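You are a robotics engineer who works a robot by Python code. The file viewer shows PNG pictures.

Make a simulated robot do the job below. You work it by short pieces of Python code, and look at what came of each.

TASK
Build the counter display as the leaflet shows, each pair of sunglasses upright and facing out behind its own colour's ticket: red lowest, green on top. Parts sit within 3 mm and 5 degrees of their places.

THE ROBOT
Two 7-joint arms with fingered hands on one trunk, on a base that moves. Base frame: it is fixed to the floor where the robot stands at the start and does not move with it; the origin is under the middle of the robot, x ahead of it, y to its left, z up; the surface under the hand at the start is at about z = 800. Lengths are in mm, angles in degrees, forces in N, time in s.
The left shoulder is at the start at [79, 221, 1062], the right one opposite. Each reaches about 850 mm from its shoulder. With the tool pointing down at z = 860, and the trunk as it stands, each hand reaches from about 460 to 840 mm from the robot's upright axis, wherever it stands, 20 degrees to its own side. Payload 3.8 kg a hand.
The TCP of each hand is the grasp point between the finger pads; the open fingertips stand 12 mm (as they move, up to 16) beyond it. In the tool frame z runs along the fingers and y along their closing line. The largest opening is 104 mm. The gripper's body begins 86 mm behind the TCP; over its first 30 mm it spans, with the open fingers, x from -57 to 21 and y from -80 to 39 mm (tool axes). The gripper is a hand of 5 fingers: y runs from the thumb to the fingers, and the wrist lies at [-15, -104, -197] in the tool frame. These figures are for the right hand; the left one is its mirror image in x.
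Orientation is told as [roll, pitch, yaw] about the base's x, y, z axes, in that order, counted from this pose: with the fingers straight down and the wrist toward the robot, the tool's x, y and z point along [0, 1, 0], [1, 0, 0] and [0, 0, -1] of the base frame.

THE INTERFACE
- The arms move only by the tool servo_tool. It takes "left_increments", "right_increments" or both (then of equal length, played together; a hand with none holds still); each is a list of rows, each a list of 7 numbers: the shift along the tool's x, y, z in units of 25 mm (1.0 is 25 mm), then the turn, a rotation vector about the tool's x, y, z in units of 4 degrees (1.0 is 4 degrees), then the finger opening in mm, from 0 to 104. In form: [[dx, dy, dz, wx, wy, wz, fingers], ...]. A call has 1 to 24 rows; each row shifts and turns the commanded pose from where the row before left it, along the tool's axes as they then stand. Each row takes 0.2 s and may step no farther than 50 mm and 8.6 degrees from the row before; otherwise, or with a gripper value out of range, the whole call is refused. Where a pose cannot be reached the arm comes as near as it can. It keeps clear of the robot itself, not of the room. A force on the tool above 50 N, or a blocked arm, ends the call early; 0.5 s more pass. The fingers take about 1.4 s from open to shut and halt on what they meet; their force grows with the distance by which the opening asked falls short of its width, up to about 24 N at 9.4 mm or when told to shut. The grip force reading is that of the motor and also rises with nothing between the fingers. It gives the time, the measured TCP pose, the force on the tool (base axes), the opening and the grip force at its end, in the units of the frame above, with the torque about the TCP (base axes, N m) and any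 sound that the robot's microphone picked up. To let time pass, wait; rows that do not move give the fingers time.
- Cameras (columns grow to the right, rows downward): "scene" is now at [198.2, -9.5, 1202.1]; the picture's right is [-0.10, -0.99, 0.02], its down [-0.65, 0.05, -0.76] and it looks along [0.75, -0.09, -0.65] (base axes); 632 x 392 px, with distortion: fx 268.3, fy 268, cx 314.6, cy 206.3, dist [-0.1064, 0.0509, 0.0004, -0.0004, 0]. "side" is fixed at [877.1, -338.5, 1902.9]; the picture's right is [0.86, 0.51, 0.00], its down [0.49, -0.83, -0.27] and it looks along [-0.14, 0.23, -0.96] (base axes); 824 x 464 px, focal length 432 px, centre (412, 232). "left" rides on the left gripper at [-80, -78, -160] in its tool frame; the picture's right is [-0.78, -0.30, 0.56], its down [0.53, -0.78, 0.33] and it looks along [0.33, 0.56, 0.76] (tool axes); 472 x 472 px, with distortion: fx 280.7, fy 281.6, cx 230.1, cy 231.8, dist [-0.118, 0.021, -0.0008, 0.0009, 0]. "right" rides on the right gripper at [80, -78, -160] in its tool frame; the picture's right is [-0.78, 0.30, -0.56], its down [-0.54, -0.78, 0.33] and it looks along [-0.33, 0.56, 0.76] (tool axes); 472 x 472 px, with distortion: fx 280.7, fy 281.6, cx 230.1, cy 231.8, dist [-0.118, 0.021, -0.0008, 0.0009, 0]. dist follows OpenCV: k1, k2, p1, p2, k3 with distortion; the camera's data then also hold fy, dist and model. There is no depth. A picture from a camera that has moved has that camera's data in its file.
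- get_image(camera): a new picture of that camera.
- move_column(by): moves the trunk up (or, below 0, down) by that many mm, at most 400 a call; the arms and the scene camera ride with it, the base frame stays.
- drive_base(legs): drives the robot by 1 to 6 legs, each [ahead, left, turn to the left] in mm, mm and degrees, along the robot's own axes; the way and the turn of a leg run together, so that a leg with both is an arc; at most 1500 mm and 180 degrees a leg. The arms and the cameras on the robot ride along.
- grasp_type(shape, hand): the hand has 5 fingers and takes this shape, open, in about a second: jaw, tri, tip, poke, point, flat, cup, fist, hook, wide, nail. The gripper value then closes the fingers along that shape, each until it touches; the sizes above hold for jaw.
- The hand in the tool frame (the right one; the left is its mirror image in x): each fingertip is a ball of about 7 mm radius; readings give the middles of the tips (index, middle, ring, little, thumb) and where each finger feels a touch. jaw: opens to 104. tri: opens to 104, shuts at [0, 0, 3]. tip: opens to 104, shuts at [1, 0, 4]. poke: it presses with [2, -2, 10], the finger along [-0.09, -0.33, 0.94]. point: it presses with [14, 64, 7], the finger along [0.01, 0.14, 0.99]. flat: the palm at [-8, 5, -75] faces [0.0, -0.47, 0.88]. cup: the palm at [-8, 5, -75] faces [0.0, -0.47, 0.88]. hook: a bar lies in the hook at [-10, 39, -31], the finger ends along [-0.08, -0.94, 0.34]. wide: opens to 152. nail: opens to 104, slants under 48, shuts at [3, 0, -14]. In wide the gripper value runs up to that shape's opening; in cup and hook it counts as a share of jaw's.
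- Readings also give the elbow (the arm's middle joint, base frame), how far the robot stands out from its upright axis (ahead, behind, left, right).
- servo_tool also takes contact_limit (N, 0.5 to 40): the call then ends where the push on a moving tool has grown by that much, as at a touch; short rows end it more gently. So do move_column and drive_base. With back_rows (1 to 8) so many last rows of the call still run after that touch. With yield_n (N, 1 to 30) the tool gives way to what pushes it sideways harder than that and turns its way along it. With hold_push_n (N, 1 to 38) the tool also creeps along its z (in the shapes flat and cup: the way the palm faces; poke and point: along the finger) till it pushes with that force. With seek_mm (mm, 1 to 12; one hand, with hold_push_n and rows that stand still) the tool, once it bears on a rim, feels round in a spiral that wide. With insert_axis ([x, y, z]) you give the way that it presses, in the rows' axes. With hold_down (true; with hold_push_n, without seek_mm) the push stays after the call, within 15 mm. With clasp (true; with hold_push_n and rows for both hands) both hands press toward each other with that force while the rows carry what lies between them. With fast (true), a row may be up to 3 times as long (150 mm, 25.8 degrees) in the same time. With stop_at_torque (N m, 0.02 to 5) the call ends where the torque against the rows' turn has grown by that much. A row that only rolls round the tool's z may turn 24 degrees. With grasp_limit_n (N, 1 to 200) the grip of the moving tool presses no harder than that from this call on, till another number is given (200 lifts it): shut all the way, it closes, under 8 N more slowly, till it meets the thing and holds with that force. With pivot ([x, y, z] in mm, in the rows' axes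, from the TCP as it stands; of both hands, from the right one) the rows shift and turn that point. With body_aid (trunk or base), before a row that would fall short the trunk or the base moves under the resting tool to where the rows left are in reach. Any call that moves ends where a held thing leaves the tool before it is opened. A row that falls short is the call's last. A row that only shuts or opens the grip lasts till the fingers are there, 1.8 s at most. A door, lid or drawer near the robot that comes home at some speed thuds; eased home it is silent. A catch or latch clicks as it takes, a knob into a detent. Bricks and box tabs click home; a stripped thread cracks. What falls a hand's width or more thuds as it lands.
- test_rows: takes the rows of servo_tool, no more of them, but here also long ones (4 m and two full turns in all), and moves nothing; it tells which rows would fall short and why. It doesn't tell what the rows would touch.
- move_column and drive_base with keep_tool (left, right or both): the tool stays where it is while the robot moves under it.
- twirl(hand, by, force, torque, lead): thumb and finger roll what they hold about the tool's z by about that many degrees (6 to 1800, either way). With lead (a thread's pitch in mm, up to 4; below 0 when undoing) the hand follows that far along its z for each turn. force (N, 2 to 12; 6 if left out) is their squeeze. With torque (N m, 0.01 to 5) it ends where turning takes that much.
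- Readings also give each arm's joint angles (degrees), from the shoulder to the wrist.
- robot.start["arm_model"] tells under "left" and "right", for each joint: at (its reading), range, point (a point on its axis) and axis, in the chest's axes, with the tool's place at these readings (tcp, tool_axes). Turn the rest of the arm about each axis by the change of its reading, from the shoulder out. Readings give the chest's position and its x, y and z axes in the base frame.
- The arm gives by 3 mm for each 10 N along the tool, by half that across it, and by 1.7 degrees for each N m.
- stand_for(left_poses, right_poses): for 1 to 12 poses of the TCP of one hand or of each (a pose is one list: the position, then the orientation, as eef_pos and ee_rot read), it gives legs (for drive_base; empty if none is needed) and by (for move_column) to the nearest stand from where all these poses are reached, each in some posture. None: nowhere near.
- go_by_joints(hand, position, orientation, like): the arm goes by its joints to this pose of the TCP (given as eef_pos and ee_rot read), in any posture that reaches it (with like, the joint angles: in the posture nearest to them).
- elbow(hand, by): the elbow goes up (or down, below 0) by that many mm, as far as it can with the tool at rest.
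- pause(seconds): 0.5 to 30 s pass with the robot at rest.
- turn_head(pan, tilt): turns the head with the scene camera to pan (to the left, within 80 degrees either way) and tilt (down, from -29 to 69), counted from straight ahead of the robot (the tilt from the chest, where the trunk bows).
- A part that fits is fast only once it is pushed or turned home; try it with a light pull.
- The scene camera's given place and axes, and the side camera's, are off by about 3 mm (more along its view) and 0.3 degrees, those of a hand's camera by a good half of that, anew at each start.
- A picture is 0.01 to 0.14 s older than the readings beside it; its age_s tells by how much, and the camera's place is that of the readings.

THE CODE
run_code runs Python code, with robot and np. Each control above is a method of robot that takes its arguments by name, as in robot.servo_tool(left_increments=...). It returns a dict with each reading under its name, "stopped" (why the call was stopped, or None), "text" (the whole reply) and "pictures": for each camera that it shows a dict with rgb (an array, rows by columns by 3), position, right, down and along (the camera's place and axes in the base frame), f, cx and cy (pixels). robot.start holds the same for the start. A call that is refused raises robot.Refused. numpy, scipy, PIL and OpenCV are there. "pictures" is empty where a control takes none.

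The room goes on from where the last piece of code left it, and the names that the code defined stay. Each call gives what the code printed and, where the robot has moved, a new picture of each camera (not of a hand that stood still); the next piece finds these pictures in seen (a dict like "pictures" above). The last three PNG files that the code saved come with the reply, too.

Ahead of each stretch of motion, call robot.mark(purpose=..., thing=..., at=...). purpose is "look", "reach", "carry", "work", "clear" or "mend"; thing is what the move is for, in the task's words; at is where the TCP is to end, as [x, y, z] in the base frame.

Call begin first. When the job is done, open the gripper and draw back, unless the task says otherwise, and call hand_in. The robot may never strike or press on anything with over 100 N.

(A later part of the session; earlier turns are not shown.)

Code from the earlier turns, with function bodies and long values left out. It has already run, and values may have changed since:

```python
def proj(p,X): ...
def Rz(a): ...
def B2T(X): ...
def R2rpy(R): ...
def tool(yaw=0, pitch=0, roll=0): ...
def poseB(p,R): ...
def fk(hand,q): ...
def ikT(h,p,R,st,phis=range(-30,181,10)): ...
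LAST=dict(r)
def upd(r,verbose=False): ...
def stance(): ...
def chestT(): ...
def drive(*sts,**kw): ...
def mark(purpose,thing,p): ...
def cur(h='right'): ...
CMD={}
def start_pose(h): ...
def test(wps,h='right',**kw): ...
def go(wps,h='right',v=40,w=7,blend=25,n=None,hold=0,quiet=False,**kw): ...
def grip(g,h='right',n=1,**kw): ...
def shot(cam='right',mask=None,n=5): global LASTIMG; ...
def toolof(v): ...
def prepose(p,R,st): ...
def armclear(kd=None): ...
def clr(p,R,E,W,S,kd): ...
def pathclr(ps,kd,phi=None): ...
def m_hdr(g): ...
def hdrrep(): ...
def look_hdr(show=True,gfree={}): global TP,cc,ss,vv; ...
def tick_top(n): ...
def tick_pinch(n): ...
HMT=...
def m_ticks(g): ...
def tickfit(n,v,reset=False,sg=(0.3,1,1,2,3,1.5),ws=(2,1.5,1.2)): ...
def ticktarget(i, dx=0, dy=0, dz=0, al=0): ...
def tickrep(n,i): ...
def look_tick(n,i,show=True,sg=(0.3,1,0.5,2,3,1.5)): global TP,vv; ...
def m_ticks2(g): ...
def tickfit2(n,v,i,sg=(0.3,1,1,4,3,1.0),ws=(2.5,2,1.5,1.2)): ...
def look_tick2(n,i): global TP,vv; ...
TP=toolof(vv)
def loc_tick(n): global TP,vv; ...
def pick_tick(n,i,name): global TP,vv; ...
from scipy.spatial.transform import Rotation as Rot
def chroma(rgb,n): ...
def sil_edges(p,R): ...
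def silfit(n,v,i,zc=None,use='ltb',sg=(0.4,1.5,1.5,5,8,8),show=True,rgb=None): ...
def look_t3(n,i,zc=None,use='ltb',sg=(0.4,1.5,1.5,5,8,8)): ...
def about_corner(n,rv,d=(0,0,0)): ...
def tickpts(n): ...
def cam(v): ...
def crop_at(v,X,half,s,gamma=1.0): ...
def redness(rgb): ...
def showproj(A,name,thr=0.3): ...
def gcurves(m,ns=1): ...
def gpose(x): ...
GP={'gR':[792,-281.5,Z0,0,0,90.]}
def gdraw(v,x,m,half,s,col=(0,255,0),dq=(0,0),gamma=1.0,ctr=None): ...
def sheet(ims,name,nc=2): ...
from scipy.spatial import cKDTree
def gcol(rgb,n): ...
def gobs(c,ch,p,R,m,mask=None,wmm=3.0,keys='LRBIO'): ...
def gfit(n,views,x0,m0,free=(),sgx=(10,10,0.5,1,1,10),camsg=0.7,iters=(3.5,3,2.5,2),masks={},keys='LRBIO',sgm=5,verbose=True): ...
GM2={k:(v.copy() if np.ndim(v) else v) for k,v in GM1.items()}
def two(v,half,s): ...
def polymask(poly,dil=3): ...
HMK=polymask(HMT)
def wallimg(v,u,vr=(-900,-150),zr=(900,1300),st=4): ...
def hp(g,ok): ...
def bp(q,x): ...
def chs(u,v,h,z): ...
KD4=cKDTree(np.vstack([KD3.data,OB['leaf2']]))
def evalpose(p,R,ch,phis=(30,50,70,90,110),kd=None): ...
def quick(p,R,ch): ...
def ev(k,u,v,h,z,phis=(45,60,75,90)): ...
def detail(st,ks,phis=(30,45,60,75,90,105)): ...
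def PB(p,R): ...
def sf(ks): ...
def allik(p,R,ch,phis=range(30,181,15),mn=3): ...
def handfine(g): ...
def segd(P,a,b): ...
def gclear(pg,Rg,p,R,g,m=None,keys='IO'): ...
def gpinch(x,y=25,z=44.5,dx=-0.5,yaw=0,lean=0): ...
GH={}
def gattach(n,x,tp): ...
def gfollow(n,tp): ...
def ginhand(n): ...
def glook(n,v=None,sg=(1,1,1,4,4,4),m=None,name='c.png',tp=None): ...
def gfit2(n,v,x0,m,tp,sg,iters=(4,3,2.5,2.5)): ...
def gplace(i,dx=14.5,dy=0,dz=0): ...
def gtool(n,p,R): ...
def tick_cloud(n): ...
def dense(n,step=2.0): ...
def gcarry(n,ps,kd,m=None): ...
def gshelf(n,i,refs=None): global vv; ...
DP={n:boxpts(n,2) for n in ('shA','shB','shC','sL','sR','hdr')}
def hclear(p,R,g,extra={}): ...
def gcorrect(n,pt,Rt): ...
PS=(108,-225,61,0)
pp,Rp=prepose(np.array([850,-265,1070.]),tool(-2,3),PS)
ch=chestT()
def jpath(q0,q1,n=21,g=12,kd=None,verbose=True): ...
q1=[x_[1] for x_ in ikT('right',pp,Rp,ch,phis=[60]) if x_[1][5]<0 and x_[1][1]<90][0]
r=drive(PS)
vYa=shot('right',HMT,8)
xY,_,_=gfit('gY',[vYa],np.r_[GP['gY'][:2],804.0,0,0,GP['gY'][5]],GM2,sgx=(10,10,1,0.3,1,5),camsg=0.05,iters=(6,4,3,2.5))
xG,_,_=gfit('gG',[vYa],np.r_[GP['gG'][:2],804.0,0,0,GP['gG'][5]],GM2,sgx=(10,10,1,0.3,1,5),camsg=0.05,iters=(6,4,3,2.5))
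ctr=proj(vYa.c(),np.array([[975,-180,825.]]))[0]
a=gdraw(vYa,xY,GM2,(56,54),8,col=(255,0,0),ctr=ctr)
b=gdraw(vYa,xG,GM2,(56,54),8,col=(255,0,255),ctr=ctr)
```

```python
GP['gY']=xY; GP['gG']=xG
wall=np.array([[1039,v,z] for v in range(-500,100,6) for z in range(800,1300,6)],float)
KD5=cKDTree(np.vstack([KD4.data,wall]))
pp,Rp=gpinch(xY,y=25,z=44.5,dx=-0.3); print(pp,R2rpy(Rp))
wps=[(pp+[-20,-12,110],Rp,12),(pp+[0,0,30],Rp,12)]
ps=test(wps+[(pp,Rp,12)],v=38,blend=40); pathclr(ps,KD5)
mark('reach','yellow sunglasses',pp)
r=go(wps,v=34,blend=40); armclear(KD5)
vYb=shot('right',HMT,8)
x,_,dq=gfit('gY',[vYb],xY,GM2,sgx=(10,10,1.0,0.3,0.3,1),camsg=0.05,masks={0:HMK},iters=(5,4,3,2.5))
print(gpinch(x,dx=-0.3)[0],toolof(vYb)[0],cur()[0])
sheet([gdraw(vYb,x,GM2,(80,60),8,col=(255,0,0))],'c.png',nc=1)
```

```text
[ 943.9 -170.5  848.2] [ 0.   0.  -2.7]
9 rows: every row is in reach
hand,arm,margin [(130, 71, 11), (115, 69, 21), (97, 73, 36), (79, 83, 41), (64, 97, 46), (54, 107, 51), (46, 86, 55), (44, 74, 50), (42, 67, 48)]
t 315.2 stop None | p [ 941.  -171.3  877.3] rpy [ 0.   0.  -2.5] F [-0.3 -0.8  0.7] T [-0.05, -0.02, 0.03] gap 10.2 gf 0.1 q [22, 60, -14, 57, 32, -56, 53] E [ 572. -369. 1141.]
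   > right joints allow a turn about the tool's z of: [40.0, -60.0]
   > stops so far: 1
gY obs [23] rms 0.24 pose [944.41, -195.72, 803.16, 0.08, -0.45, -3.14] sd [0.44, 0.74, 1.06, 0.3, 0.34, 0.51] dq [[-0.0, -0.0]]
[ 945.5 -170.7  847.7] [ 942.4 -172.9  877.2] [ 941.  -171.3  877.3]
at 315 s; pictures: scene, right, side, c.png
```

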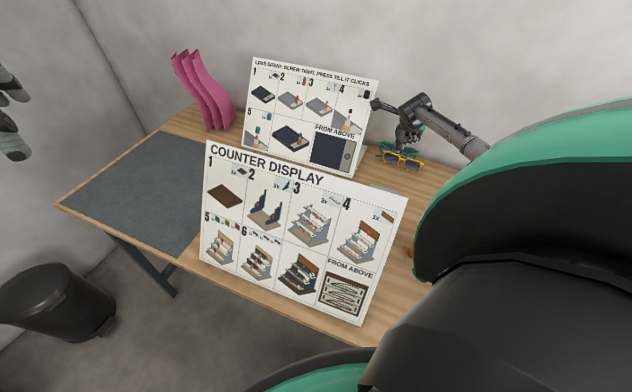

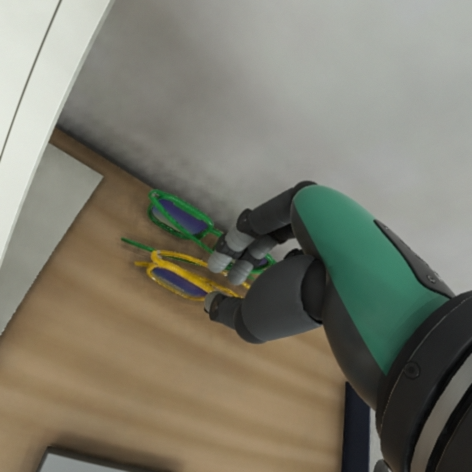

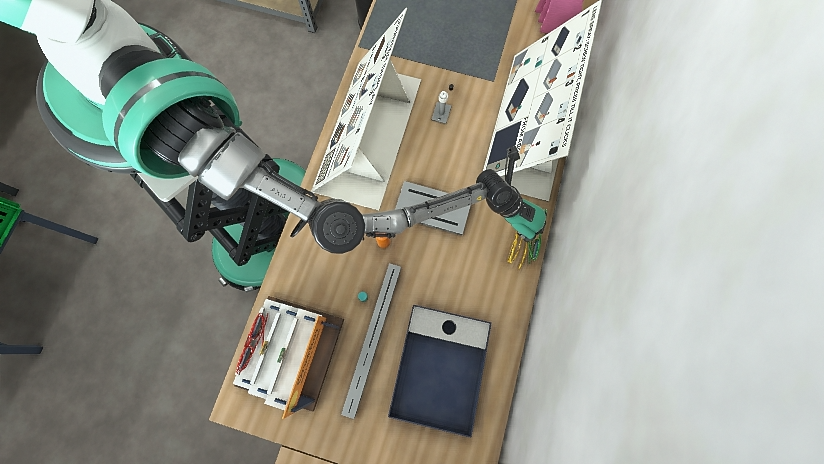

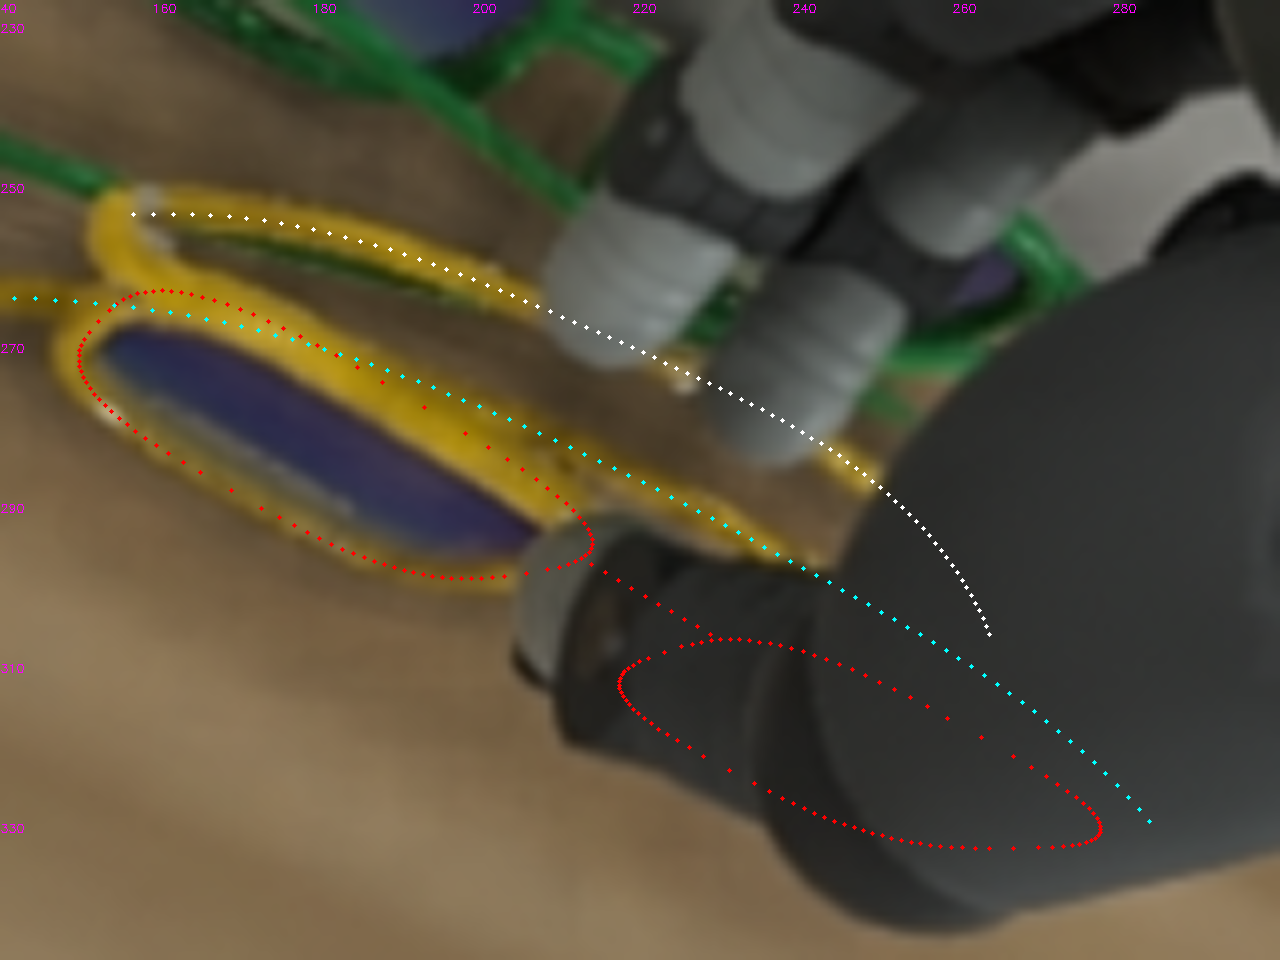

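```python
xY2=x.copy()
def gstep(n,x0,up,m=GM2,contact=None,**kw):
    v=shot('right',HMT,8)
    x,_,dq=gfit(n,[v],x0,m,sgx=(10,10,0.7,0.3,0.3,0.7),camsg=0.05,masks={0:HMK},iters=(4,3,2.5))
    d=gpinch(x,**kw)[0]+np.array([0,0,up])-toolof(v)[0]; print('d',d.round(1)); return x,d,v
p0,R0=start_pose('right'); d=gpinch(xY2,dx=-0.3)[0]+[0,0,20.5]-toolof(vYb)[0]
r=go([(p0+d,R0,12)],v=6)
xY3,d,v=gstep('gY',xY2,0,dx=-0.3)
if np.linalg.norm(d[:2])<3:
    p0,R0=start_pose('right'); d[:2]*=0.75
    r=go([(p0+[d[0],d[1],-5],R0,12),(p0+d,R0,12)],v=6,blend=2,contact_limit=3)
    xY4,d,v=gstep('gY',xY3,0,dx=-0.3)
    tp=toolof(v); pg,Rg=gpose(xY4); print('tool in glasses',Rg.T@(tp[0]-pg))
    sheet([gdraw(v,xY4,GM2,(80,60),8,col=(255,0,0))],'c.png',nc=1)
```

```text
t 316.3 stop None | p [ 944.5 -170.2  869.5] rpy [ 0.   0.  -2.5] F [-0.3  0.5  0.3] T [-0.01, 0.0, 0.03] gap 10.2 gf 0.0 q [24, 58, -15, 54, 32, -55, 52] E [ 571. -357. 1135.]
   > right joints allow a turn about the tool's z of: [40.0, -50.0]
   > stops so far: 1
gY obs [20] rms 0.22 pose [942.88, -195.1, 802.95, 0.1, -0.6, -3.28] sd [0.36, 0.73, 0.72, 0.3, 0.33, 0.43] dq [[-0.0, -0.0]]
d [  0.8   0.7 -21.9]
t 318.5 stop None | p [ 946.8 -169.2  847.1] rpy [ 0.  -0.1 -2.5] F [-0.2 -0.  -0.1] T [0.02, 0.0, 0.02] gap 10.2 gf 0.1 q [26, 56, -16, 49, 30, -52, 51] E [ 569. -346. 1126.]
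   > right joints allow a turn about the tool's z of: [30.0, -40.0]
   > stops so far: 1
gY obs [14] rms 0.29 pose [944.73, -195.14, 802.83, 0.1, -0.68, -3.3] sd [0.45, 0.71, 0.71, 0.3, 0.29, 0.5] dq [[-0.0, -0.0]]
d [-0.4  0.6 -0.4]
tool in glasses [ 0.7 24.6 44.8]
at 319 s; pictures: scene, right, side, c.png
```

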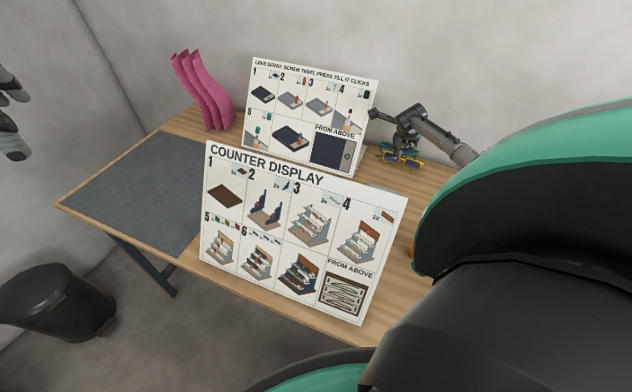

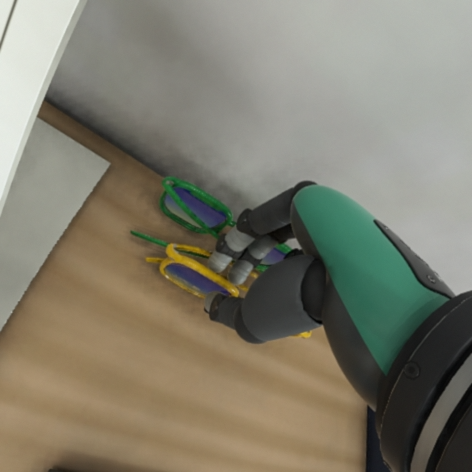

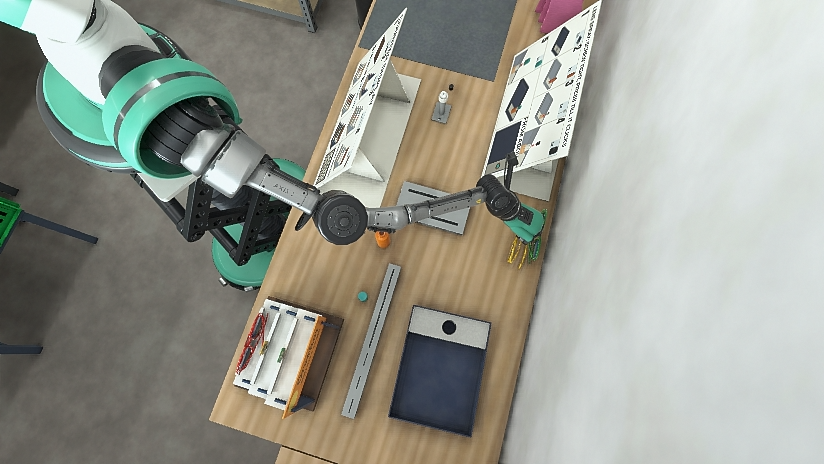

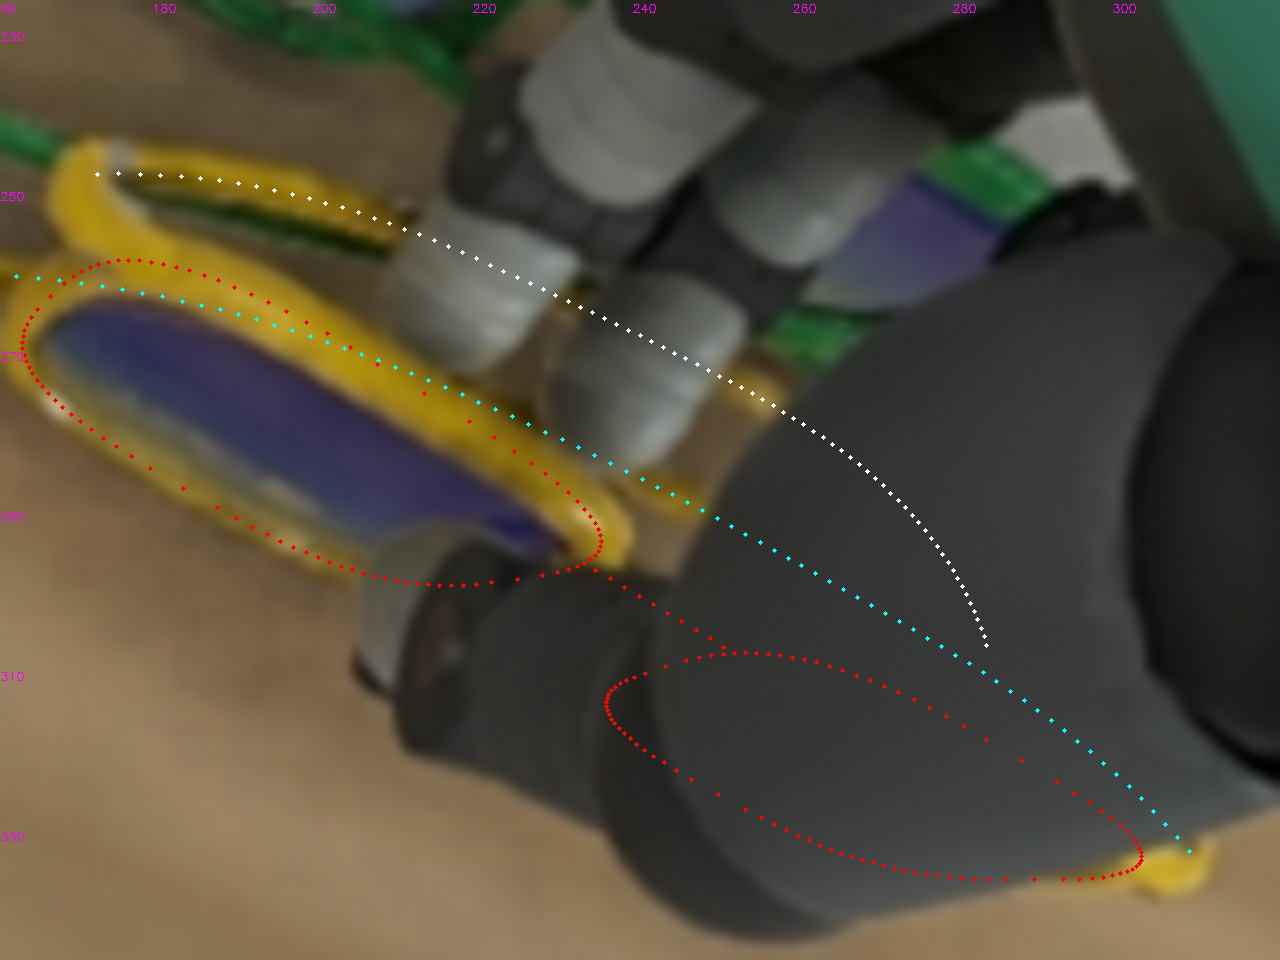

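```python
r=grip(0,n=3,grasp_limit_n=8)
gattach('gY',xY4,(tp[0]+tp[1]@np.array([0,-0.7,0]),tp[1]))
mark('carry','yellow sunglasses',np.array([465,-605,947.]))
p0,R0=start_pose('right')
r=go([(p0+[-7,0,5],R0,0),(p0+[-18,-3,35],R0,0)],v=9,blend=4)
x,vYc=glook('gY')
```

```text
t 319.8 stop None | p [ 946.9 -169.4  846.6] rpy [ 0.   0.  -2.5] F [ 0.2 -0.5 -0.3] T [-0.01, 0.03, 0.0] gap 0.0 gf 7.7 q [26, 55, -16, 49, 30, -52, 51] E [ 569. -346. 1126.]
   > right_mean force: [-0.31, -0.25, 0.18]
   > right_touch: [[8.8, 3.2, 1.9], [-8.8, 3.5, 3.5], -, -, [0.0, -0.4, 2.8]]
   > right joints allow a turn about the tool's z of: [30.0, -40.0]
   > stops so far: 1
   tips [[8.6, 6.3, 5.3], [-9.4, 8.1, 3.2], [-25.2, -7.2, -59.8], [-34.7, -8.3, -66.5], [0.9, -6.1, 3.0]]
t 321.4 stop None | p [ 929.1 -172.2  882.4] rpy [-0.1  0.  -2.6] F [-0.2  0.3 -0.8] T [0.01, -0.0, 0.01] gap 0.0 gf 8.6 q [17, 62, -12, 63, 33, -58, 56] E [ 568. -382. 1139.]
   > right_touch: [[7.8, 1.8, 2.1], [-9.3, 3.2, 2.7], -, -, [-0.4, -0.9, 3.5]]
   > right joints allow a turn about the tool's z of: [50.0, -70.0]
   > stops so far: 1
gY obs 16 ILO rms 0.26 pose [928.7, -196.9, 836.7, 2.0, -1.3, -2.1] sd [0.6, 0.8, 0.9, 1.7, 0.6, 0.9]
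('tool in glasses', [0.3, 24.8, 45.0], 'rot', [2.1, -1.4, 0.5])
at 321 s; pictures: scene, right, side, c.png
```

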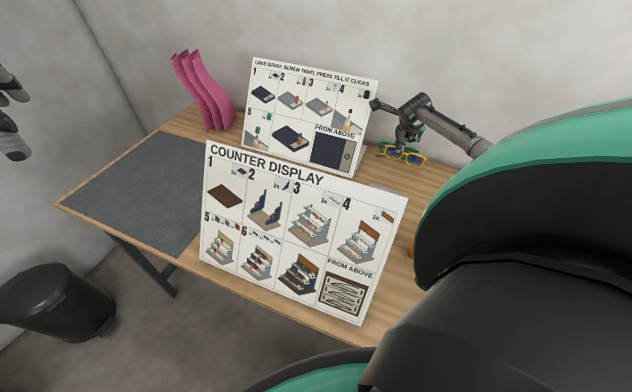

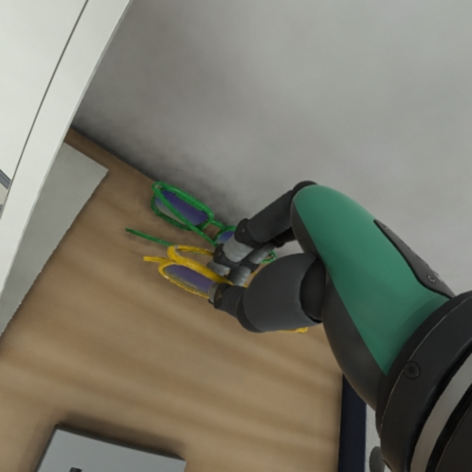

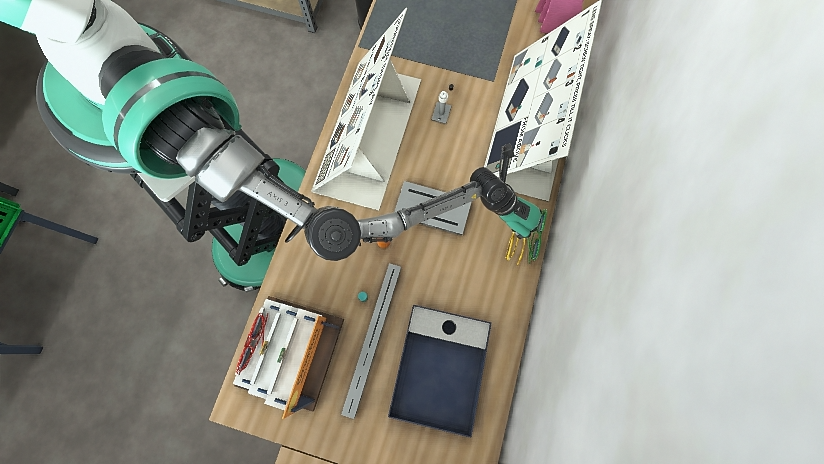

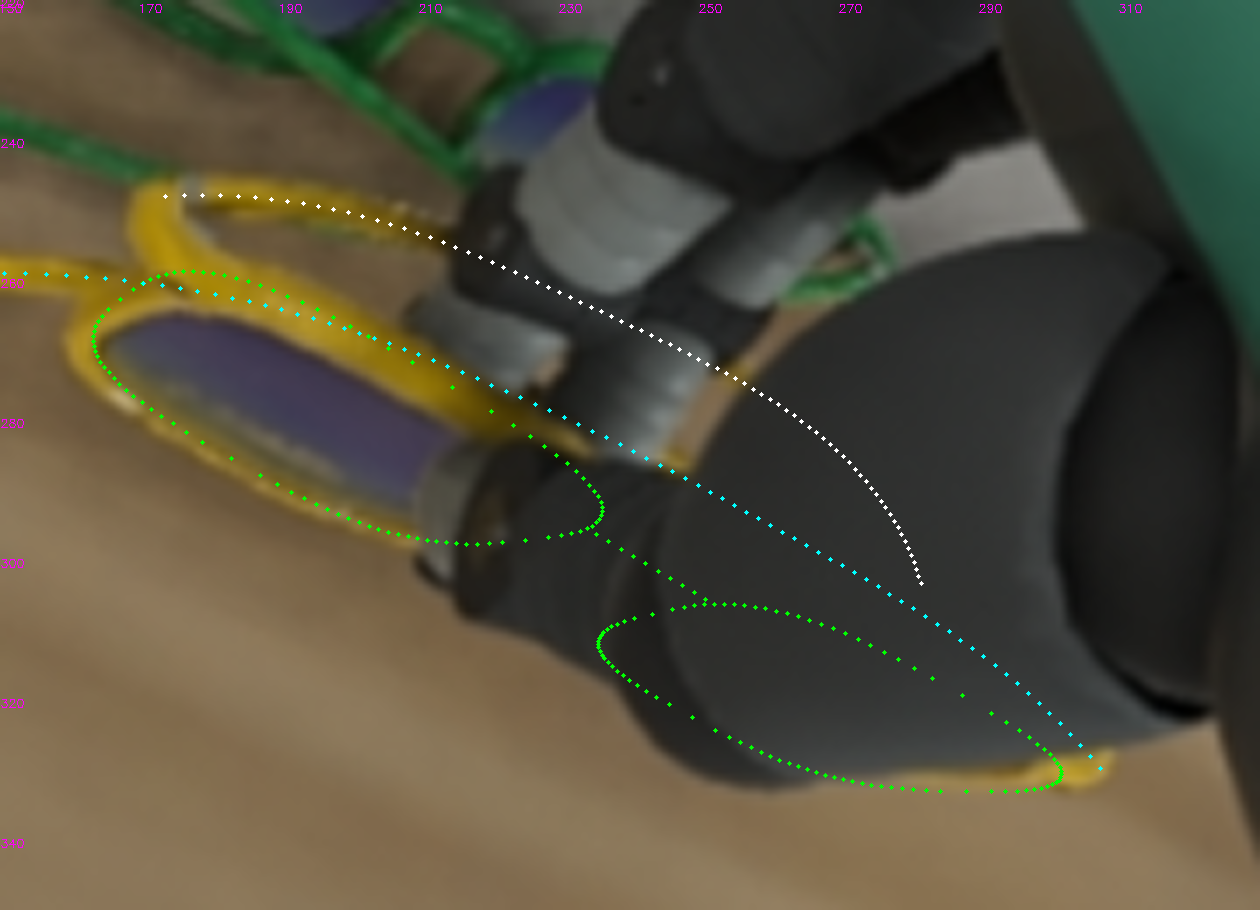

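```python
DSY=(115,-185,16,0)
pp,Rp=prepose(np.array([515,-612,1120.]),tool(0,0),DSY); print(pp,R2rpy(Rp))
detail((115,-185,16,1276),(([515,-612,1120],tool(0,0)),([470,-610,1060],tool(0,0)),([465,-605,1010],tool(0,0)),([465,-605,945],tool(0,0,-5))))
p0,R0=start_pose('right')
wps=[(p0+[-35,-22,110],R0,0),(np.array([810,-245,1085.]),tool(15,0),0),(pp,Rp,0)]
ps=test(wps,v=36,blend=50); pathclr(ps,KD5); gcarry('gY',ps,KD5)
```

```text
[ 697.1 -242.4 1120. ] [ 0.   0.  45.4]
== (115, -185, 16, 1276) S [ 194. -394. 1276.]
    321 [(30, 8, 209), (45, 14, 270), (60, 13, 300)] [[-52, 46, 79, 129, 74, -83, 10]]
    289 [(30, 7, 237), (45, 7, 282), (60, 7, 287)] [[-55, 31, 75, 136, 69, -77, 3]]
    289 [(30, 8, 253), (45, 8, 257), (60, 8, 261)] [[-54, 25, 66, 136, 63, -71, -1]]
    299 [(30, 9, 214), (45, 9, 217), (60, 9, 221)] [[-53, 21, 54, 134, 48, -63, -3]]
13 rows: every row is in reach
hand,arm,margin [(63, 101, 52), (72, 91, 47), (83, 83, 42), (97, 77, 23), (116, 70, 31), (137, 68, 16), (159, 72, 6), (182, 79, 24), (188, 86, 20), (173, 94, 17), (160, 103, 14), (154, 108, 13), (151, 111, 12)]
glasses clearance [79, 81, 82, 87, 106, 133, 158, 174, 191, 180, 149, 129, 120]
at 321 s; pictures: scene, side
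```

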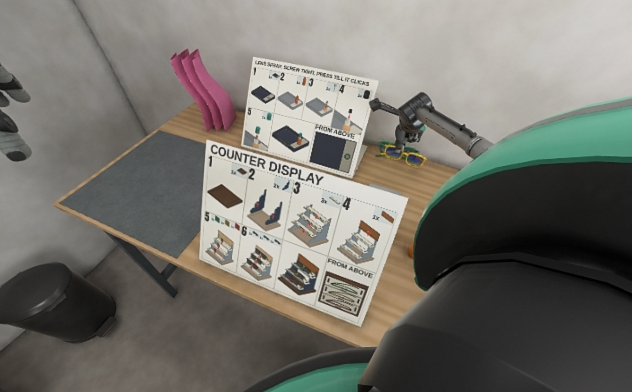

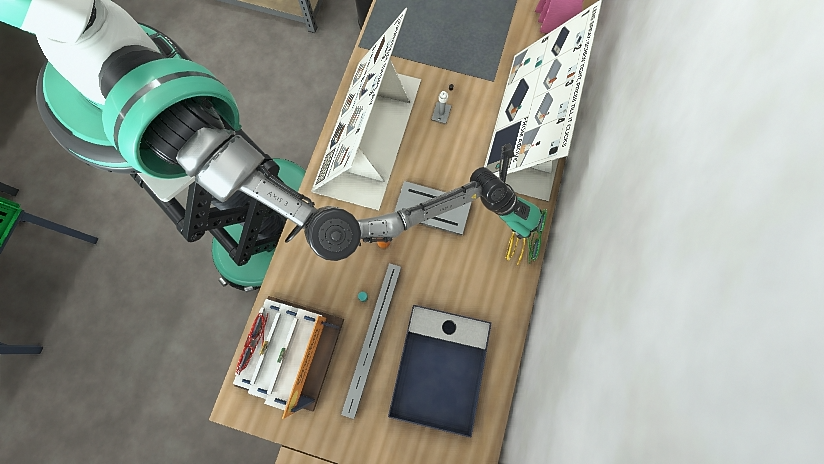

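```python
DSY=(98,-160,16,0)
pp,Rp=prepose(np.array([515,-612,1120.]),tool(0,0),DSY); print(pp,R2rpy(Rp))
detail((98,-160,16,1276),(([515,-612,1120],tool(0,0)),([470,-610,1060],tool(0,0)),([465,-605,1010],tool(0,0)),([465,-605,945],tool(0,0,-5))))
wps=[(p0+[-35,-22,110],R0,0),(np.array([820,-235,1080.]),tool(15,0),0),(pp,Rp,0)]
ps=test(wps,v=36,blend=50)
mark('carry','yellow sunglasses',np.array([515,-612,1120.]))
r=go(wps,v=36,blend=50)
def sweep(stn,kd,n=9,held=None):
    s0=np.array(stance()[:3]); s1=np.array(stn[:3],float); c0,Rc0=chestT(); q=np.array(LAST['right_joint angles'])
    p,R,pts,_=fk('right',q); out=[]
    for a in np.linspace(0,1,n):
        s=s0+(s1-s0)*a; dR=Rz(s[2]-s0[2]); c=np.r_[s[:2],0]+dR@(c0-np.r_[s0[:2],0]); Rc=dR@Rc0
        P=c+Rc@p; RR=Rc@R; J=c+pts@Rc.T
        o=list(map(int,clr(P,RR,J[3],J[5],J[1],kd)))
        if held:
            C=np.vstack(list(gcurves(GM2).values())); aa,b=GH[held]; o.append(int(kd.query((C@b.T+aa)@RR.T+P)[0].min()-2.5))
        out.append(tuple(o))
    print('sweep hand,arm,held',out)
C=np.vstack(list(gcurves(GM2,2).values())); pg,Rg=gpose(GP['gR']); DP['gR']=C@Rg.T+pg
KD6=cKDTree(np.vstack([KD5.data,DP['gR'],DP['tG'],DP['tY']]))
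sweep(DSY,KD6,held='gY')
```

```text
[ 726.8 -247.9 1120. ] [ 0.   0.  45.4]
== (98, -160, 16, 1276) S [ 177. -369. 1276.]
    351 [(30, 10, 219), (45, 21, 278), (60, 14, 301)] [[-52, 49, 79, 123, 74, -82, 6]]
    319 [(30, 14, 243), (45, 14, 282), (60, 12, 287)] [[-53, 35, 74, 130, 70, -76, 0]]
    319 [(30, 14, 253), (45, 14, 257), (60, 13, 261)] [[-52, 29, 66, 130, 64, -71, -3]]
    326 [(30, 15, 213), (45, 15, 217), (60, 14, 221)] [[-51, 25, 55, 128, 51, -63, -5]]
13 rows: every row is in reach
t 324.2 stop None | p [ 725.6 -246.9 1120. ] rpy [ 0.   0.3 45.4] F [ 0.6 -0.2 -0.3] T [0.0, 0.0, 0.0] gap 0.0 gf 7.6 q [-33, 47, 72, 122, 68, -92, 3] E [ 471. -513. 1118.]
   > right_touch: [[8.8, 1.8, 2.6], [-8.9, 2.2, 4.3], -, -, [1.7, -2.9, 3.1]]
   > right joints allow a turn about the tool's z of: [80.0, -110.0]
   > stops so far: 1
sweep hand,arm,held [(172, 64, 148), (186, 88, 150), (205, 115, 162), (173, 135, 164), (144, 160, 119), (127, 178, 79), (114, 203, 45), (108, 233, 36), (114, 267, 42)]
at 324 s; pictures: scene, right, side
```

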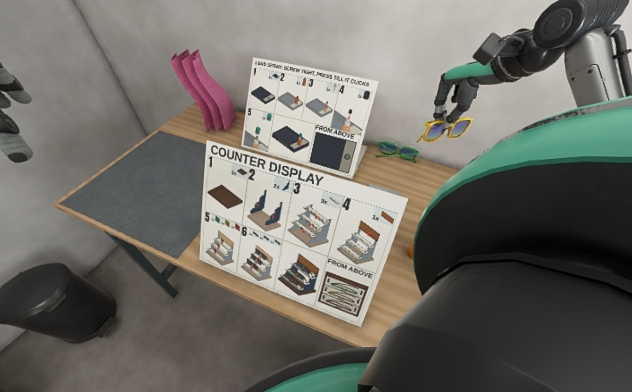

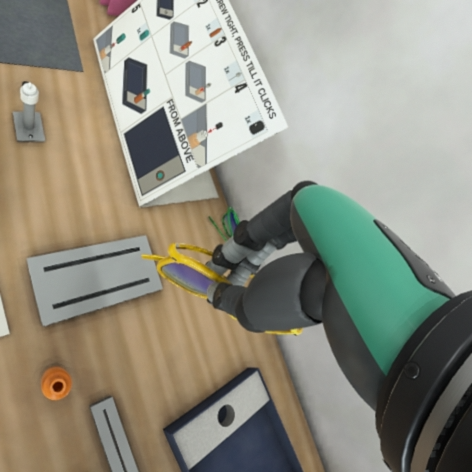

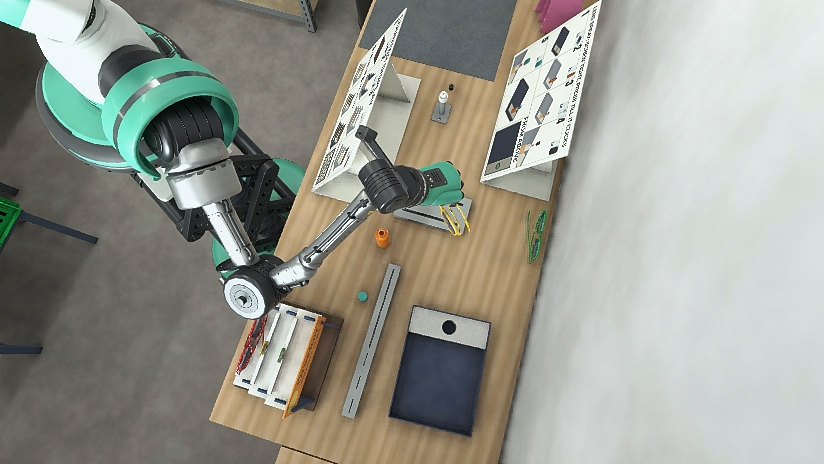

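```python
x,v=glook('gY')
if abs(x[3])<9:
    mark('carry','yellow sunglasses',np.array([515,-612,1120.]))
    r=drive(DSY); CMD.pop('right',None)
    print([k for k in r if 'leant' in k or 'stopped' in k],cur()[0],R2rpy(cur()[1]))
    x=gshelf('gY',1)
```

```text
gY obs 20 ILO rms 0.12 pose [740.4, -261.3, 1072.7, 7.1, 0.4, 46.6] sd [0.5, 0.9, 0.9, 1.8, 0.6, 0.7]
('tool in glasses', [0.3, 24.6, 45.1], 'rot', [7.2, 0.2, 1.2])
legs [[ 32.  63. -45.]] stopped None stance [  97.2 -160.3   15.     0. ]
['stopped'] [ 510.5 -617.2 1119.7] [ 0.   0.2 -0.8]
tool [ 510.7 -617.8 1120.2] [-0.   0.3 -0.8] e [0.86, 0.44, -0.4, -0.04, -0.02, 0.1]
gY obs 13 ILO rms 0.2 pose [511.3, -636.4, 1072.3, 7.1, -1.0, 0.2] sd [0.5, 0.8, 0.9, 1.7, 0.6, 0.9]
('tool in glasses', [0.3, 24.4, 45.3], 'rot', [7.1, -1.3, 0.9])
vs place [ 44.   -6.4 171. ] [ 7.  -1.7 -0.3]
at 327 s; pictures: scene, right, left, side, c.png
```

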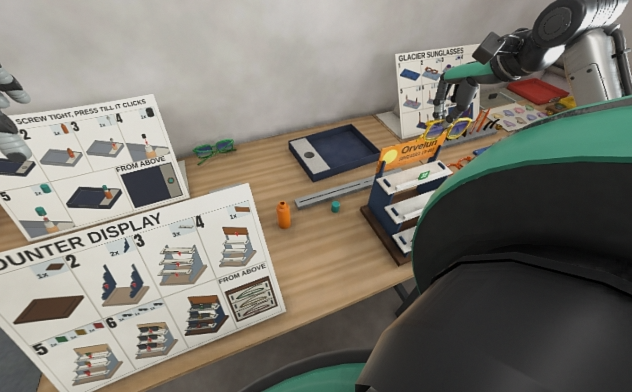

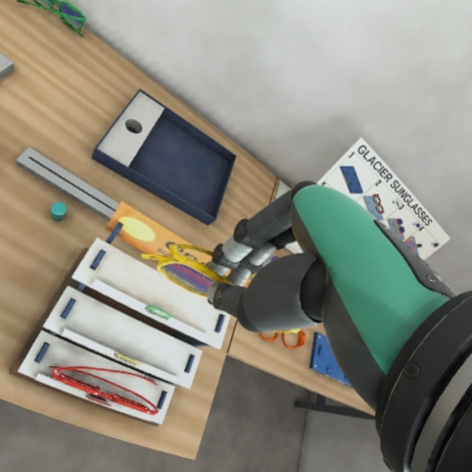

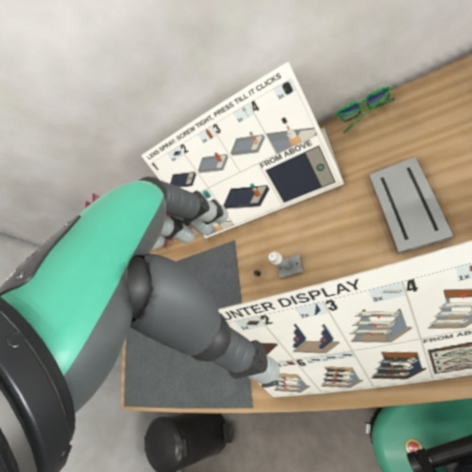

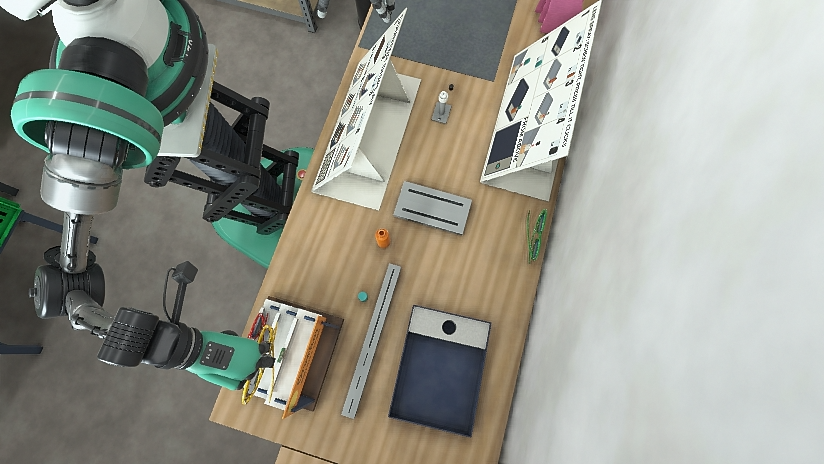

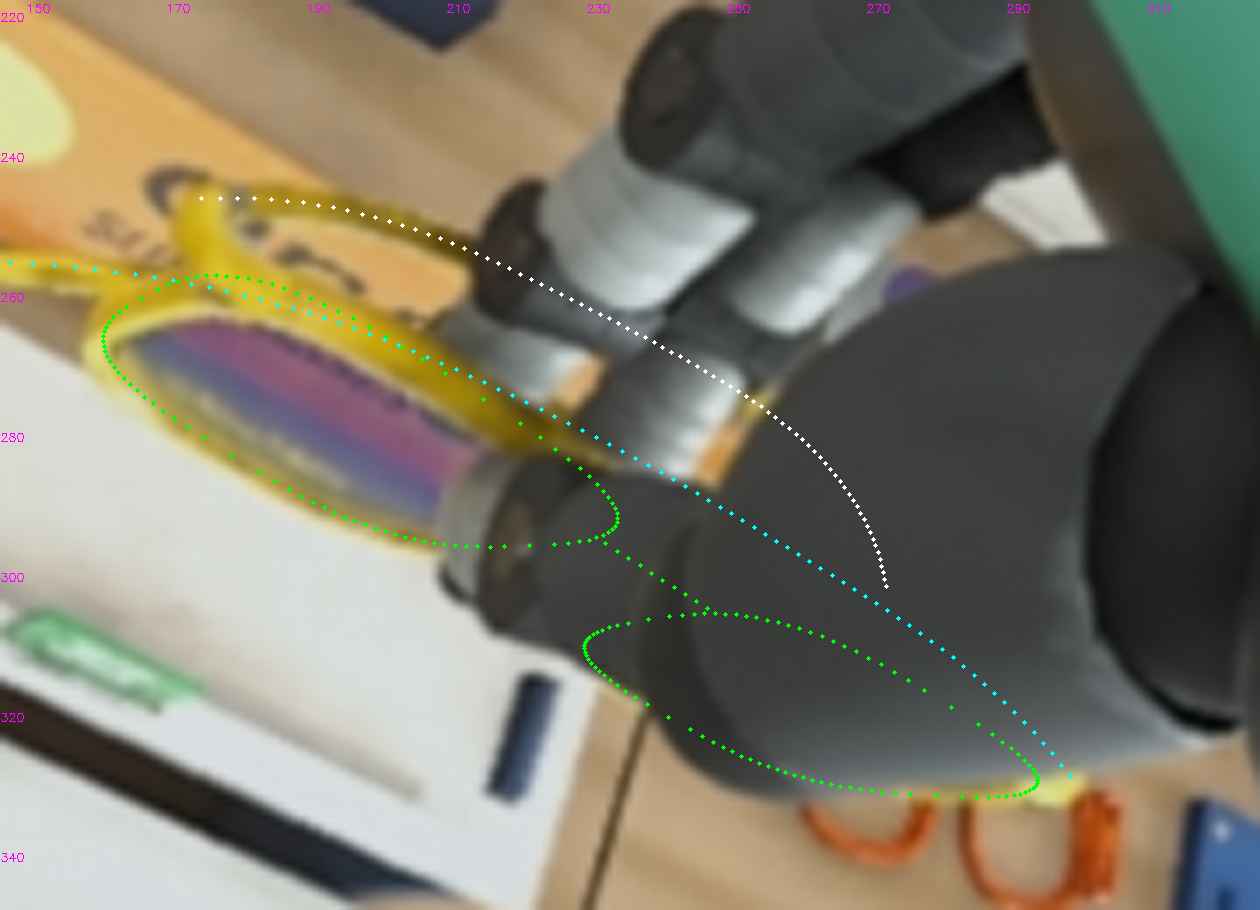

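```python
KDP=cKDTree(np.vstack(list(DP.values())))
pt,Rt=gplace(1); Rt2=Rt@Rot.from_euler('xyz',[1.0,-2.0,0],degrees=True).as_matrix()
ph,Rh=gtool('gY',gplace(1,dx=14)[0],Rt2); print(ph,R2rpy(Rh),hclear(ph,Rh,10))
p1,R1=gcorrect('gY',gplace(1,dx=12,dz=115)[0],Rt2); p2,_=gcorrect('gY',gplace(1,dx=12.5,dz=62)[0],Rt2)
wps=[(p1,R1,0),(p2,R1,0)]
ps=test(wps+[(p2+[2,0,-64],R1,0)],v=22,w=3,blend=25); gcarry('gY',ps,KDP)
mark('carry','yellow sunglasses',p2)
r=go(wps,v=22,w=3,blend=25)
x=gshelf('gY',1)
```

```text
[ 463.8 -606.6  947.5] [-6.1 -0.2 -0.6] {'shC': 4.3, 'tY': 10.7, 'tG': -0.9}
11 rows: every row is in reach
glasses clearance [39, 43, 53, 59, 43, 23, 6, 4, 6, 4, 2]
t 329.6 stop None | p [ 462.4 -605.7 1010.1] rpy [-5.9 -0.3 -0.6] F [-0.4  1.6 -0.8] T [0.03, 0.02, 0.0] gap 0.0 gf 8.2 q [-40, 25, 63, 134, 53, -79, -6] E [  58. -553. 1076.]
   > right_touch: [[9.3, 2.3, 2.3], [-9.0, 1.9, 2.6], -, -, [0.0, -2.0, 3.1]]
   > right joints allow a turn about the tool's z of: [260.0, -160.0]
   > stops so far: 1
tool [ 462.6 -605.8 1010.2] [-5.9 -0.3 -0.6] e [1.36, -0.51, 0.17, -0.08, 0.04, 0.08]
gY obs 12 ILO rms 0.18 pose [464.6, -630.1, 964.9, 0.7, -2.4, 1.1] sd [0.6, 1.0, 0.9, 1.9, 0.7, 1.2]
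('tool in glasses', [0.4, 24.9, 45.0], 'rot', [6.6, -2.3, 1.4])
vs place [-1.3  0.  63.1] [ 0.6 -3.1  0.7]
at 330 s; pictures: scene, right, side, c.png
```

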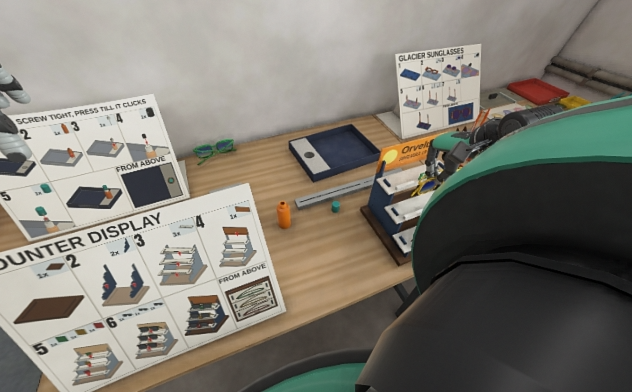

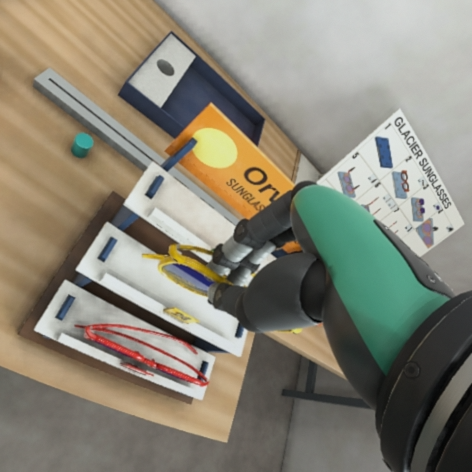

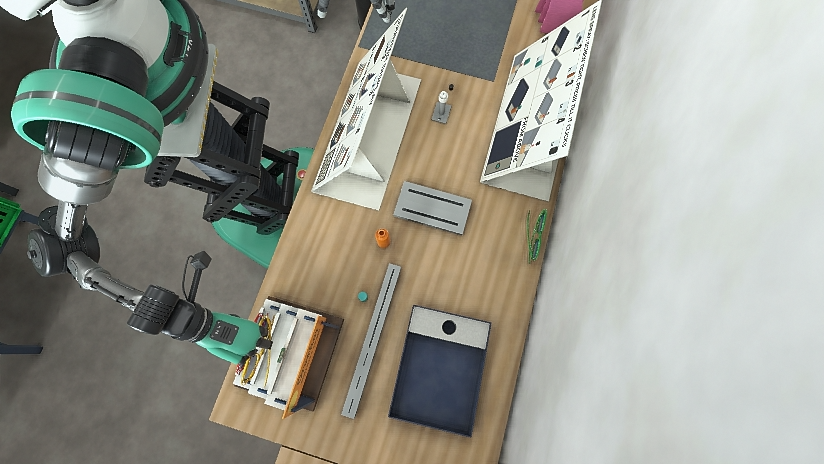

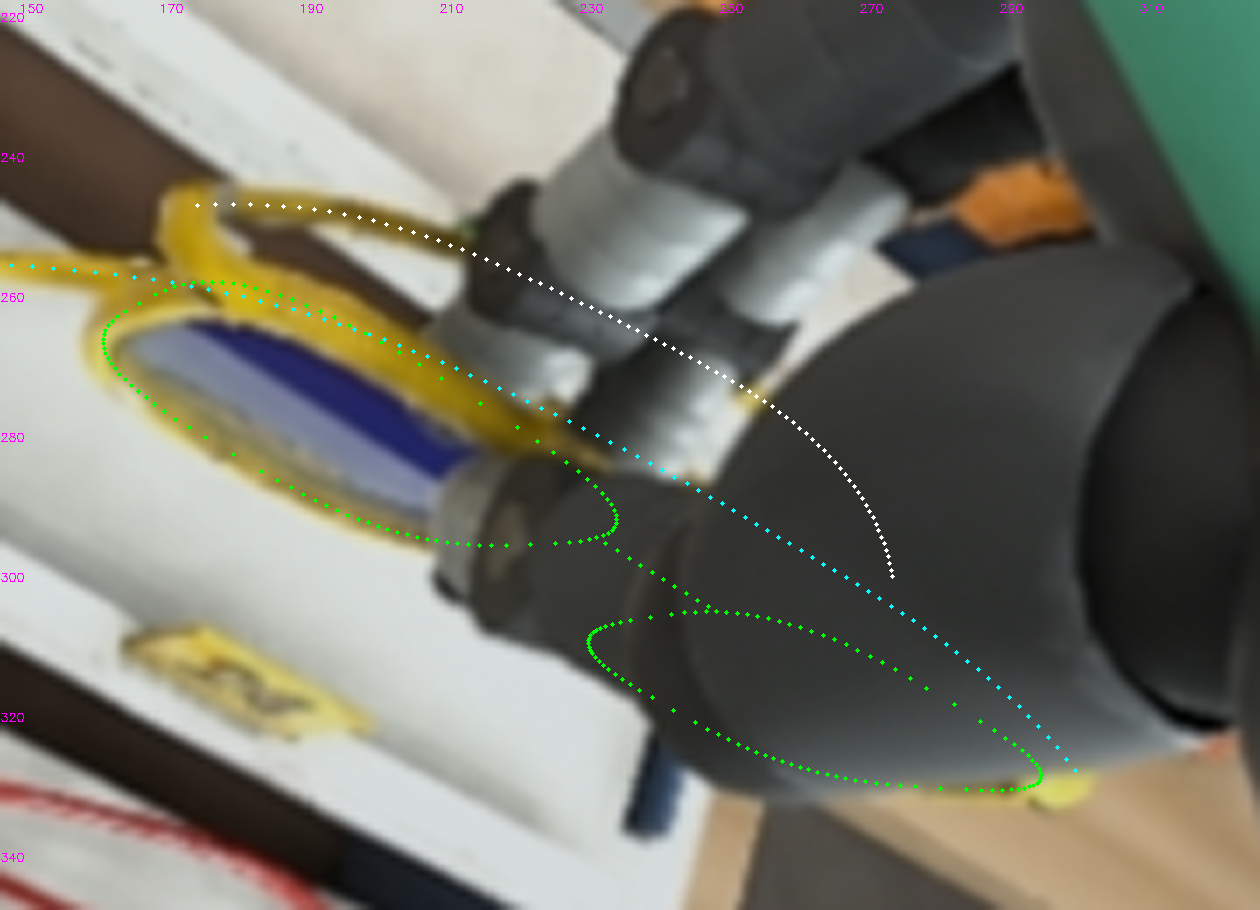

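```python
Rt2=Rt@Rot.from_euler('xyz',[0.6,-3.6,0],degrees=True).as_matrix()
ph,Rh=gtool('gY',gplace(1,dx=13.8,dy=0.5)[0],Rt2); print(ph,R2rpy(Rh),hclear(ph,Rh,10),hclear(ph,Rh,0))
p2,R1=gcorrect('gY',gplace(1,dx=13.0,dy=0.5,dz=12)[0],Rt2)
mark('carry','yellow sunglasses',p2)
r=go([(p2,R1,0)],v=9,w=3,contact_limit=3)
x=gshelf('gY',1); print(hclear(*TP,0))
```

```text
[ 462.4 -605.2  947.1] [-5.9 -0.8 -1.2] {'shC': 5.6, 'tY': 11.3, 'tG': 1.0} {'shC': 8.9, 'tY': 10.4, 'tG': 4.5}
t 332.1 stop None | p [ 460.8 -605.4  957.8] rpy [-6.  -0.7 -1.1] F [-0.9  0.4 -0.6] T [0.03, 0.01, 0.01] gap 0.0 gf 8.0 q [-42, 21, 57, 131, 48, -70, -8] E [  43. -536. 1068.]
   > right_touch: [[8.8, 2.4, 2.0], [-8.6, 2.1, 2.6], -, -, [0.4, -1.4, 2.9]]
   > right joints allow a turn about the tool's z of: [260.0, -200.0]
   > stops so far: 1
tool [ 461.6 -606.7  958.4] [-5.9 -0.6 -1.1] e [0.65, -0.18, -0.76, -0.01, 0.02, 0.04]
gY obs 12 ILO rms 0.17 pose [463.0, -630.6, 912.9, 1.4, -1.8, 0.3] sd [0.5, 0.8, 0.9, 1.7, 0.6, 0.9]
('tool in glasses', [0.2, 24.9, 45.0], 'rot', [7.3, -1.3, 1.3])
vs place [-2.4 -0.4 11.1] [ 1.3 -2.5 -0.1]
{'shC': 15.7, 'tY': 20.2, 'tG': 9.3}
at 332 s; pictures: scene, right, side, c.png
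```

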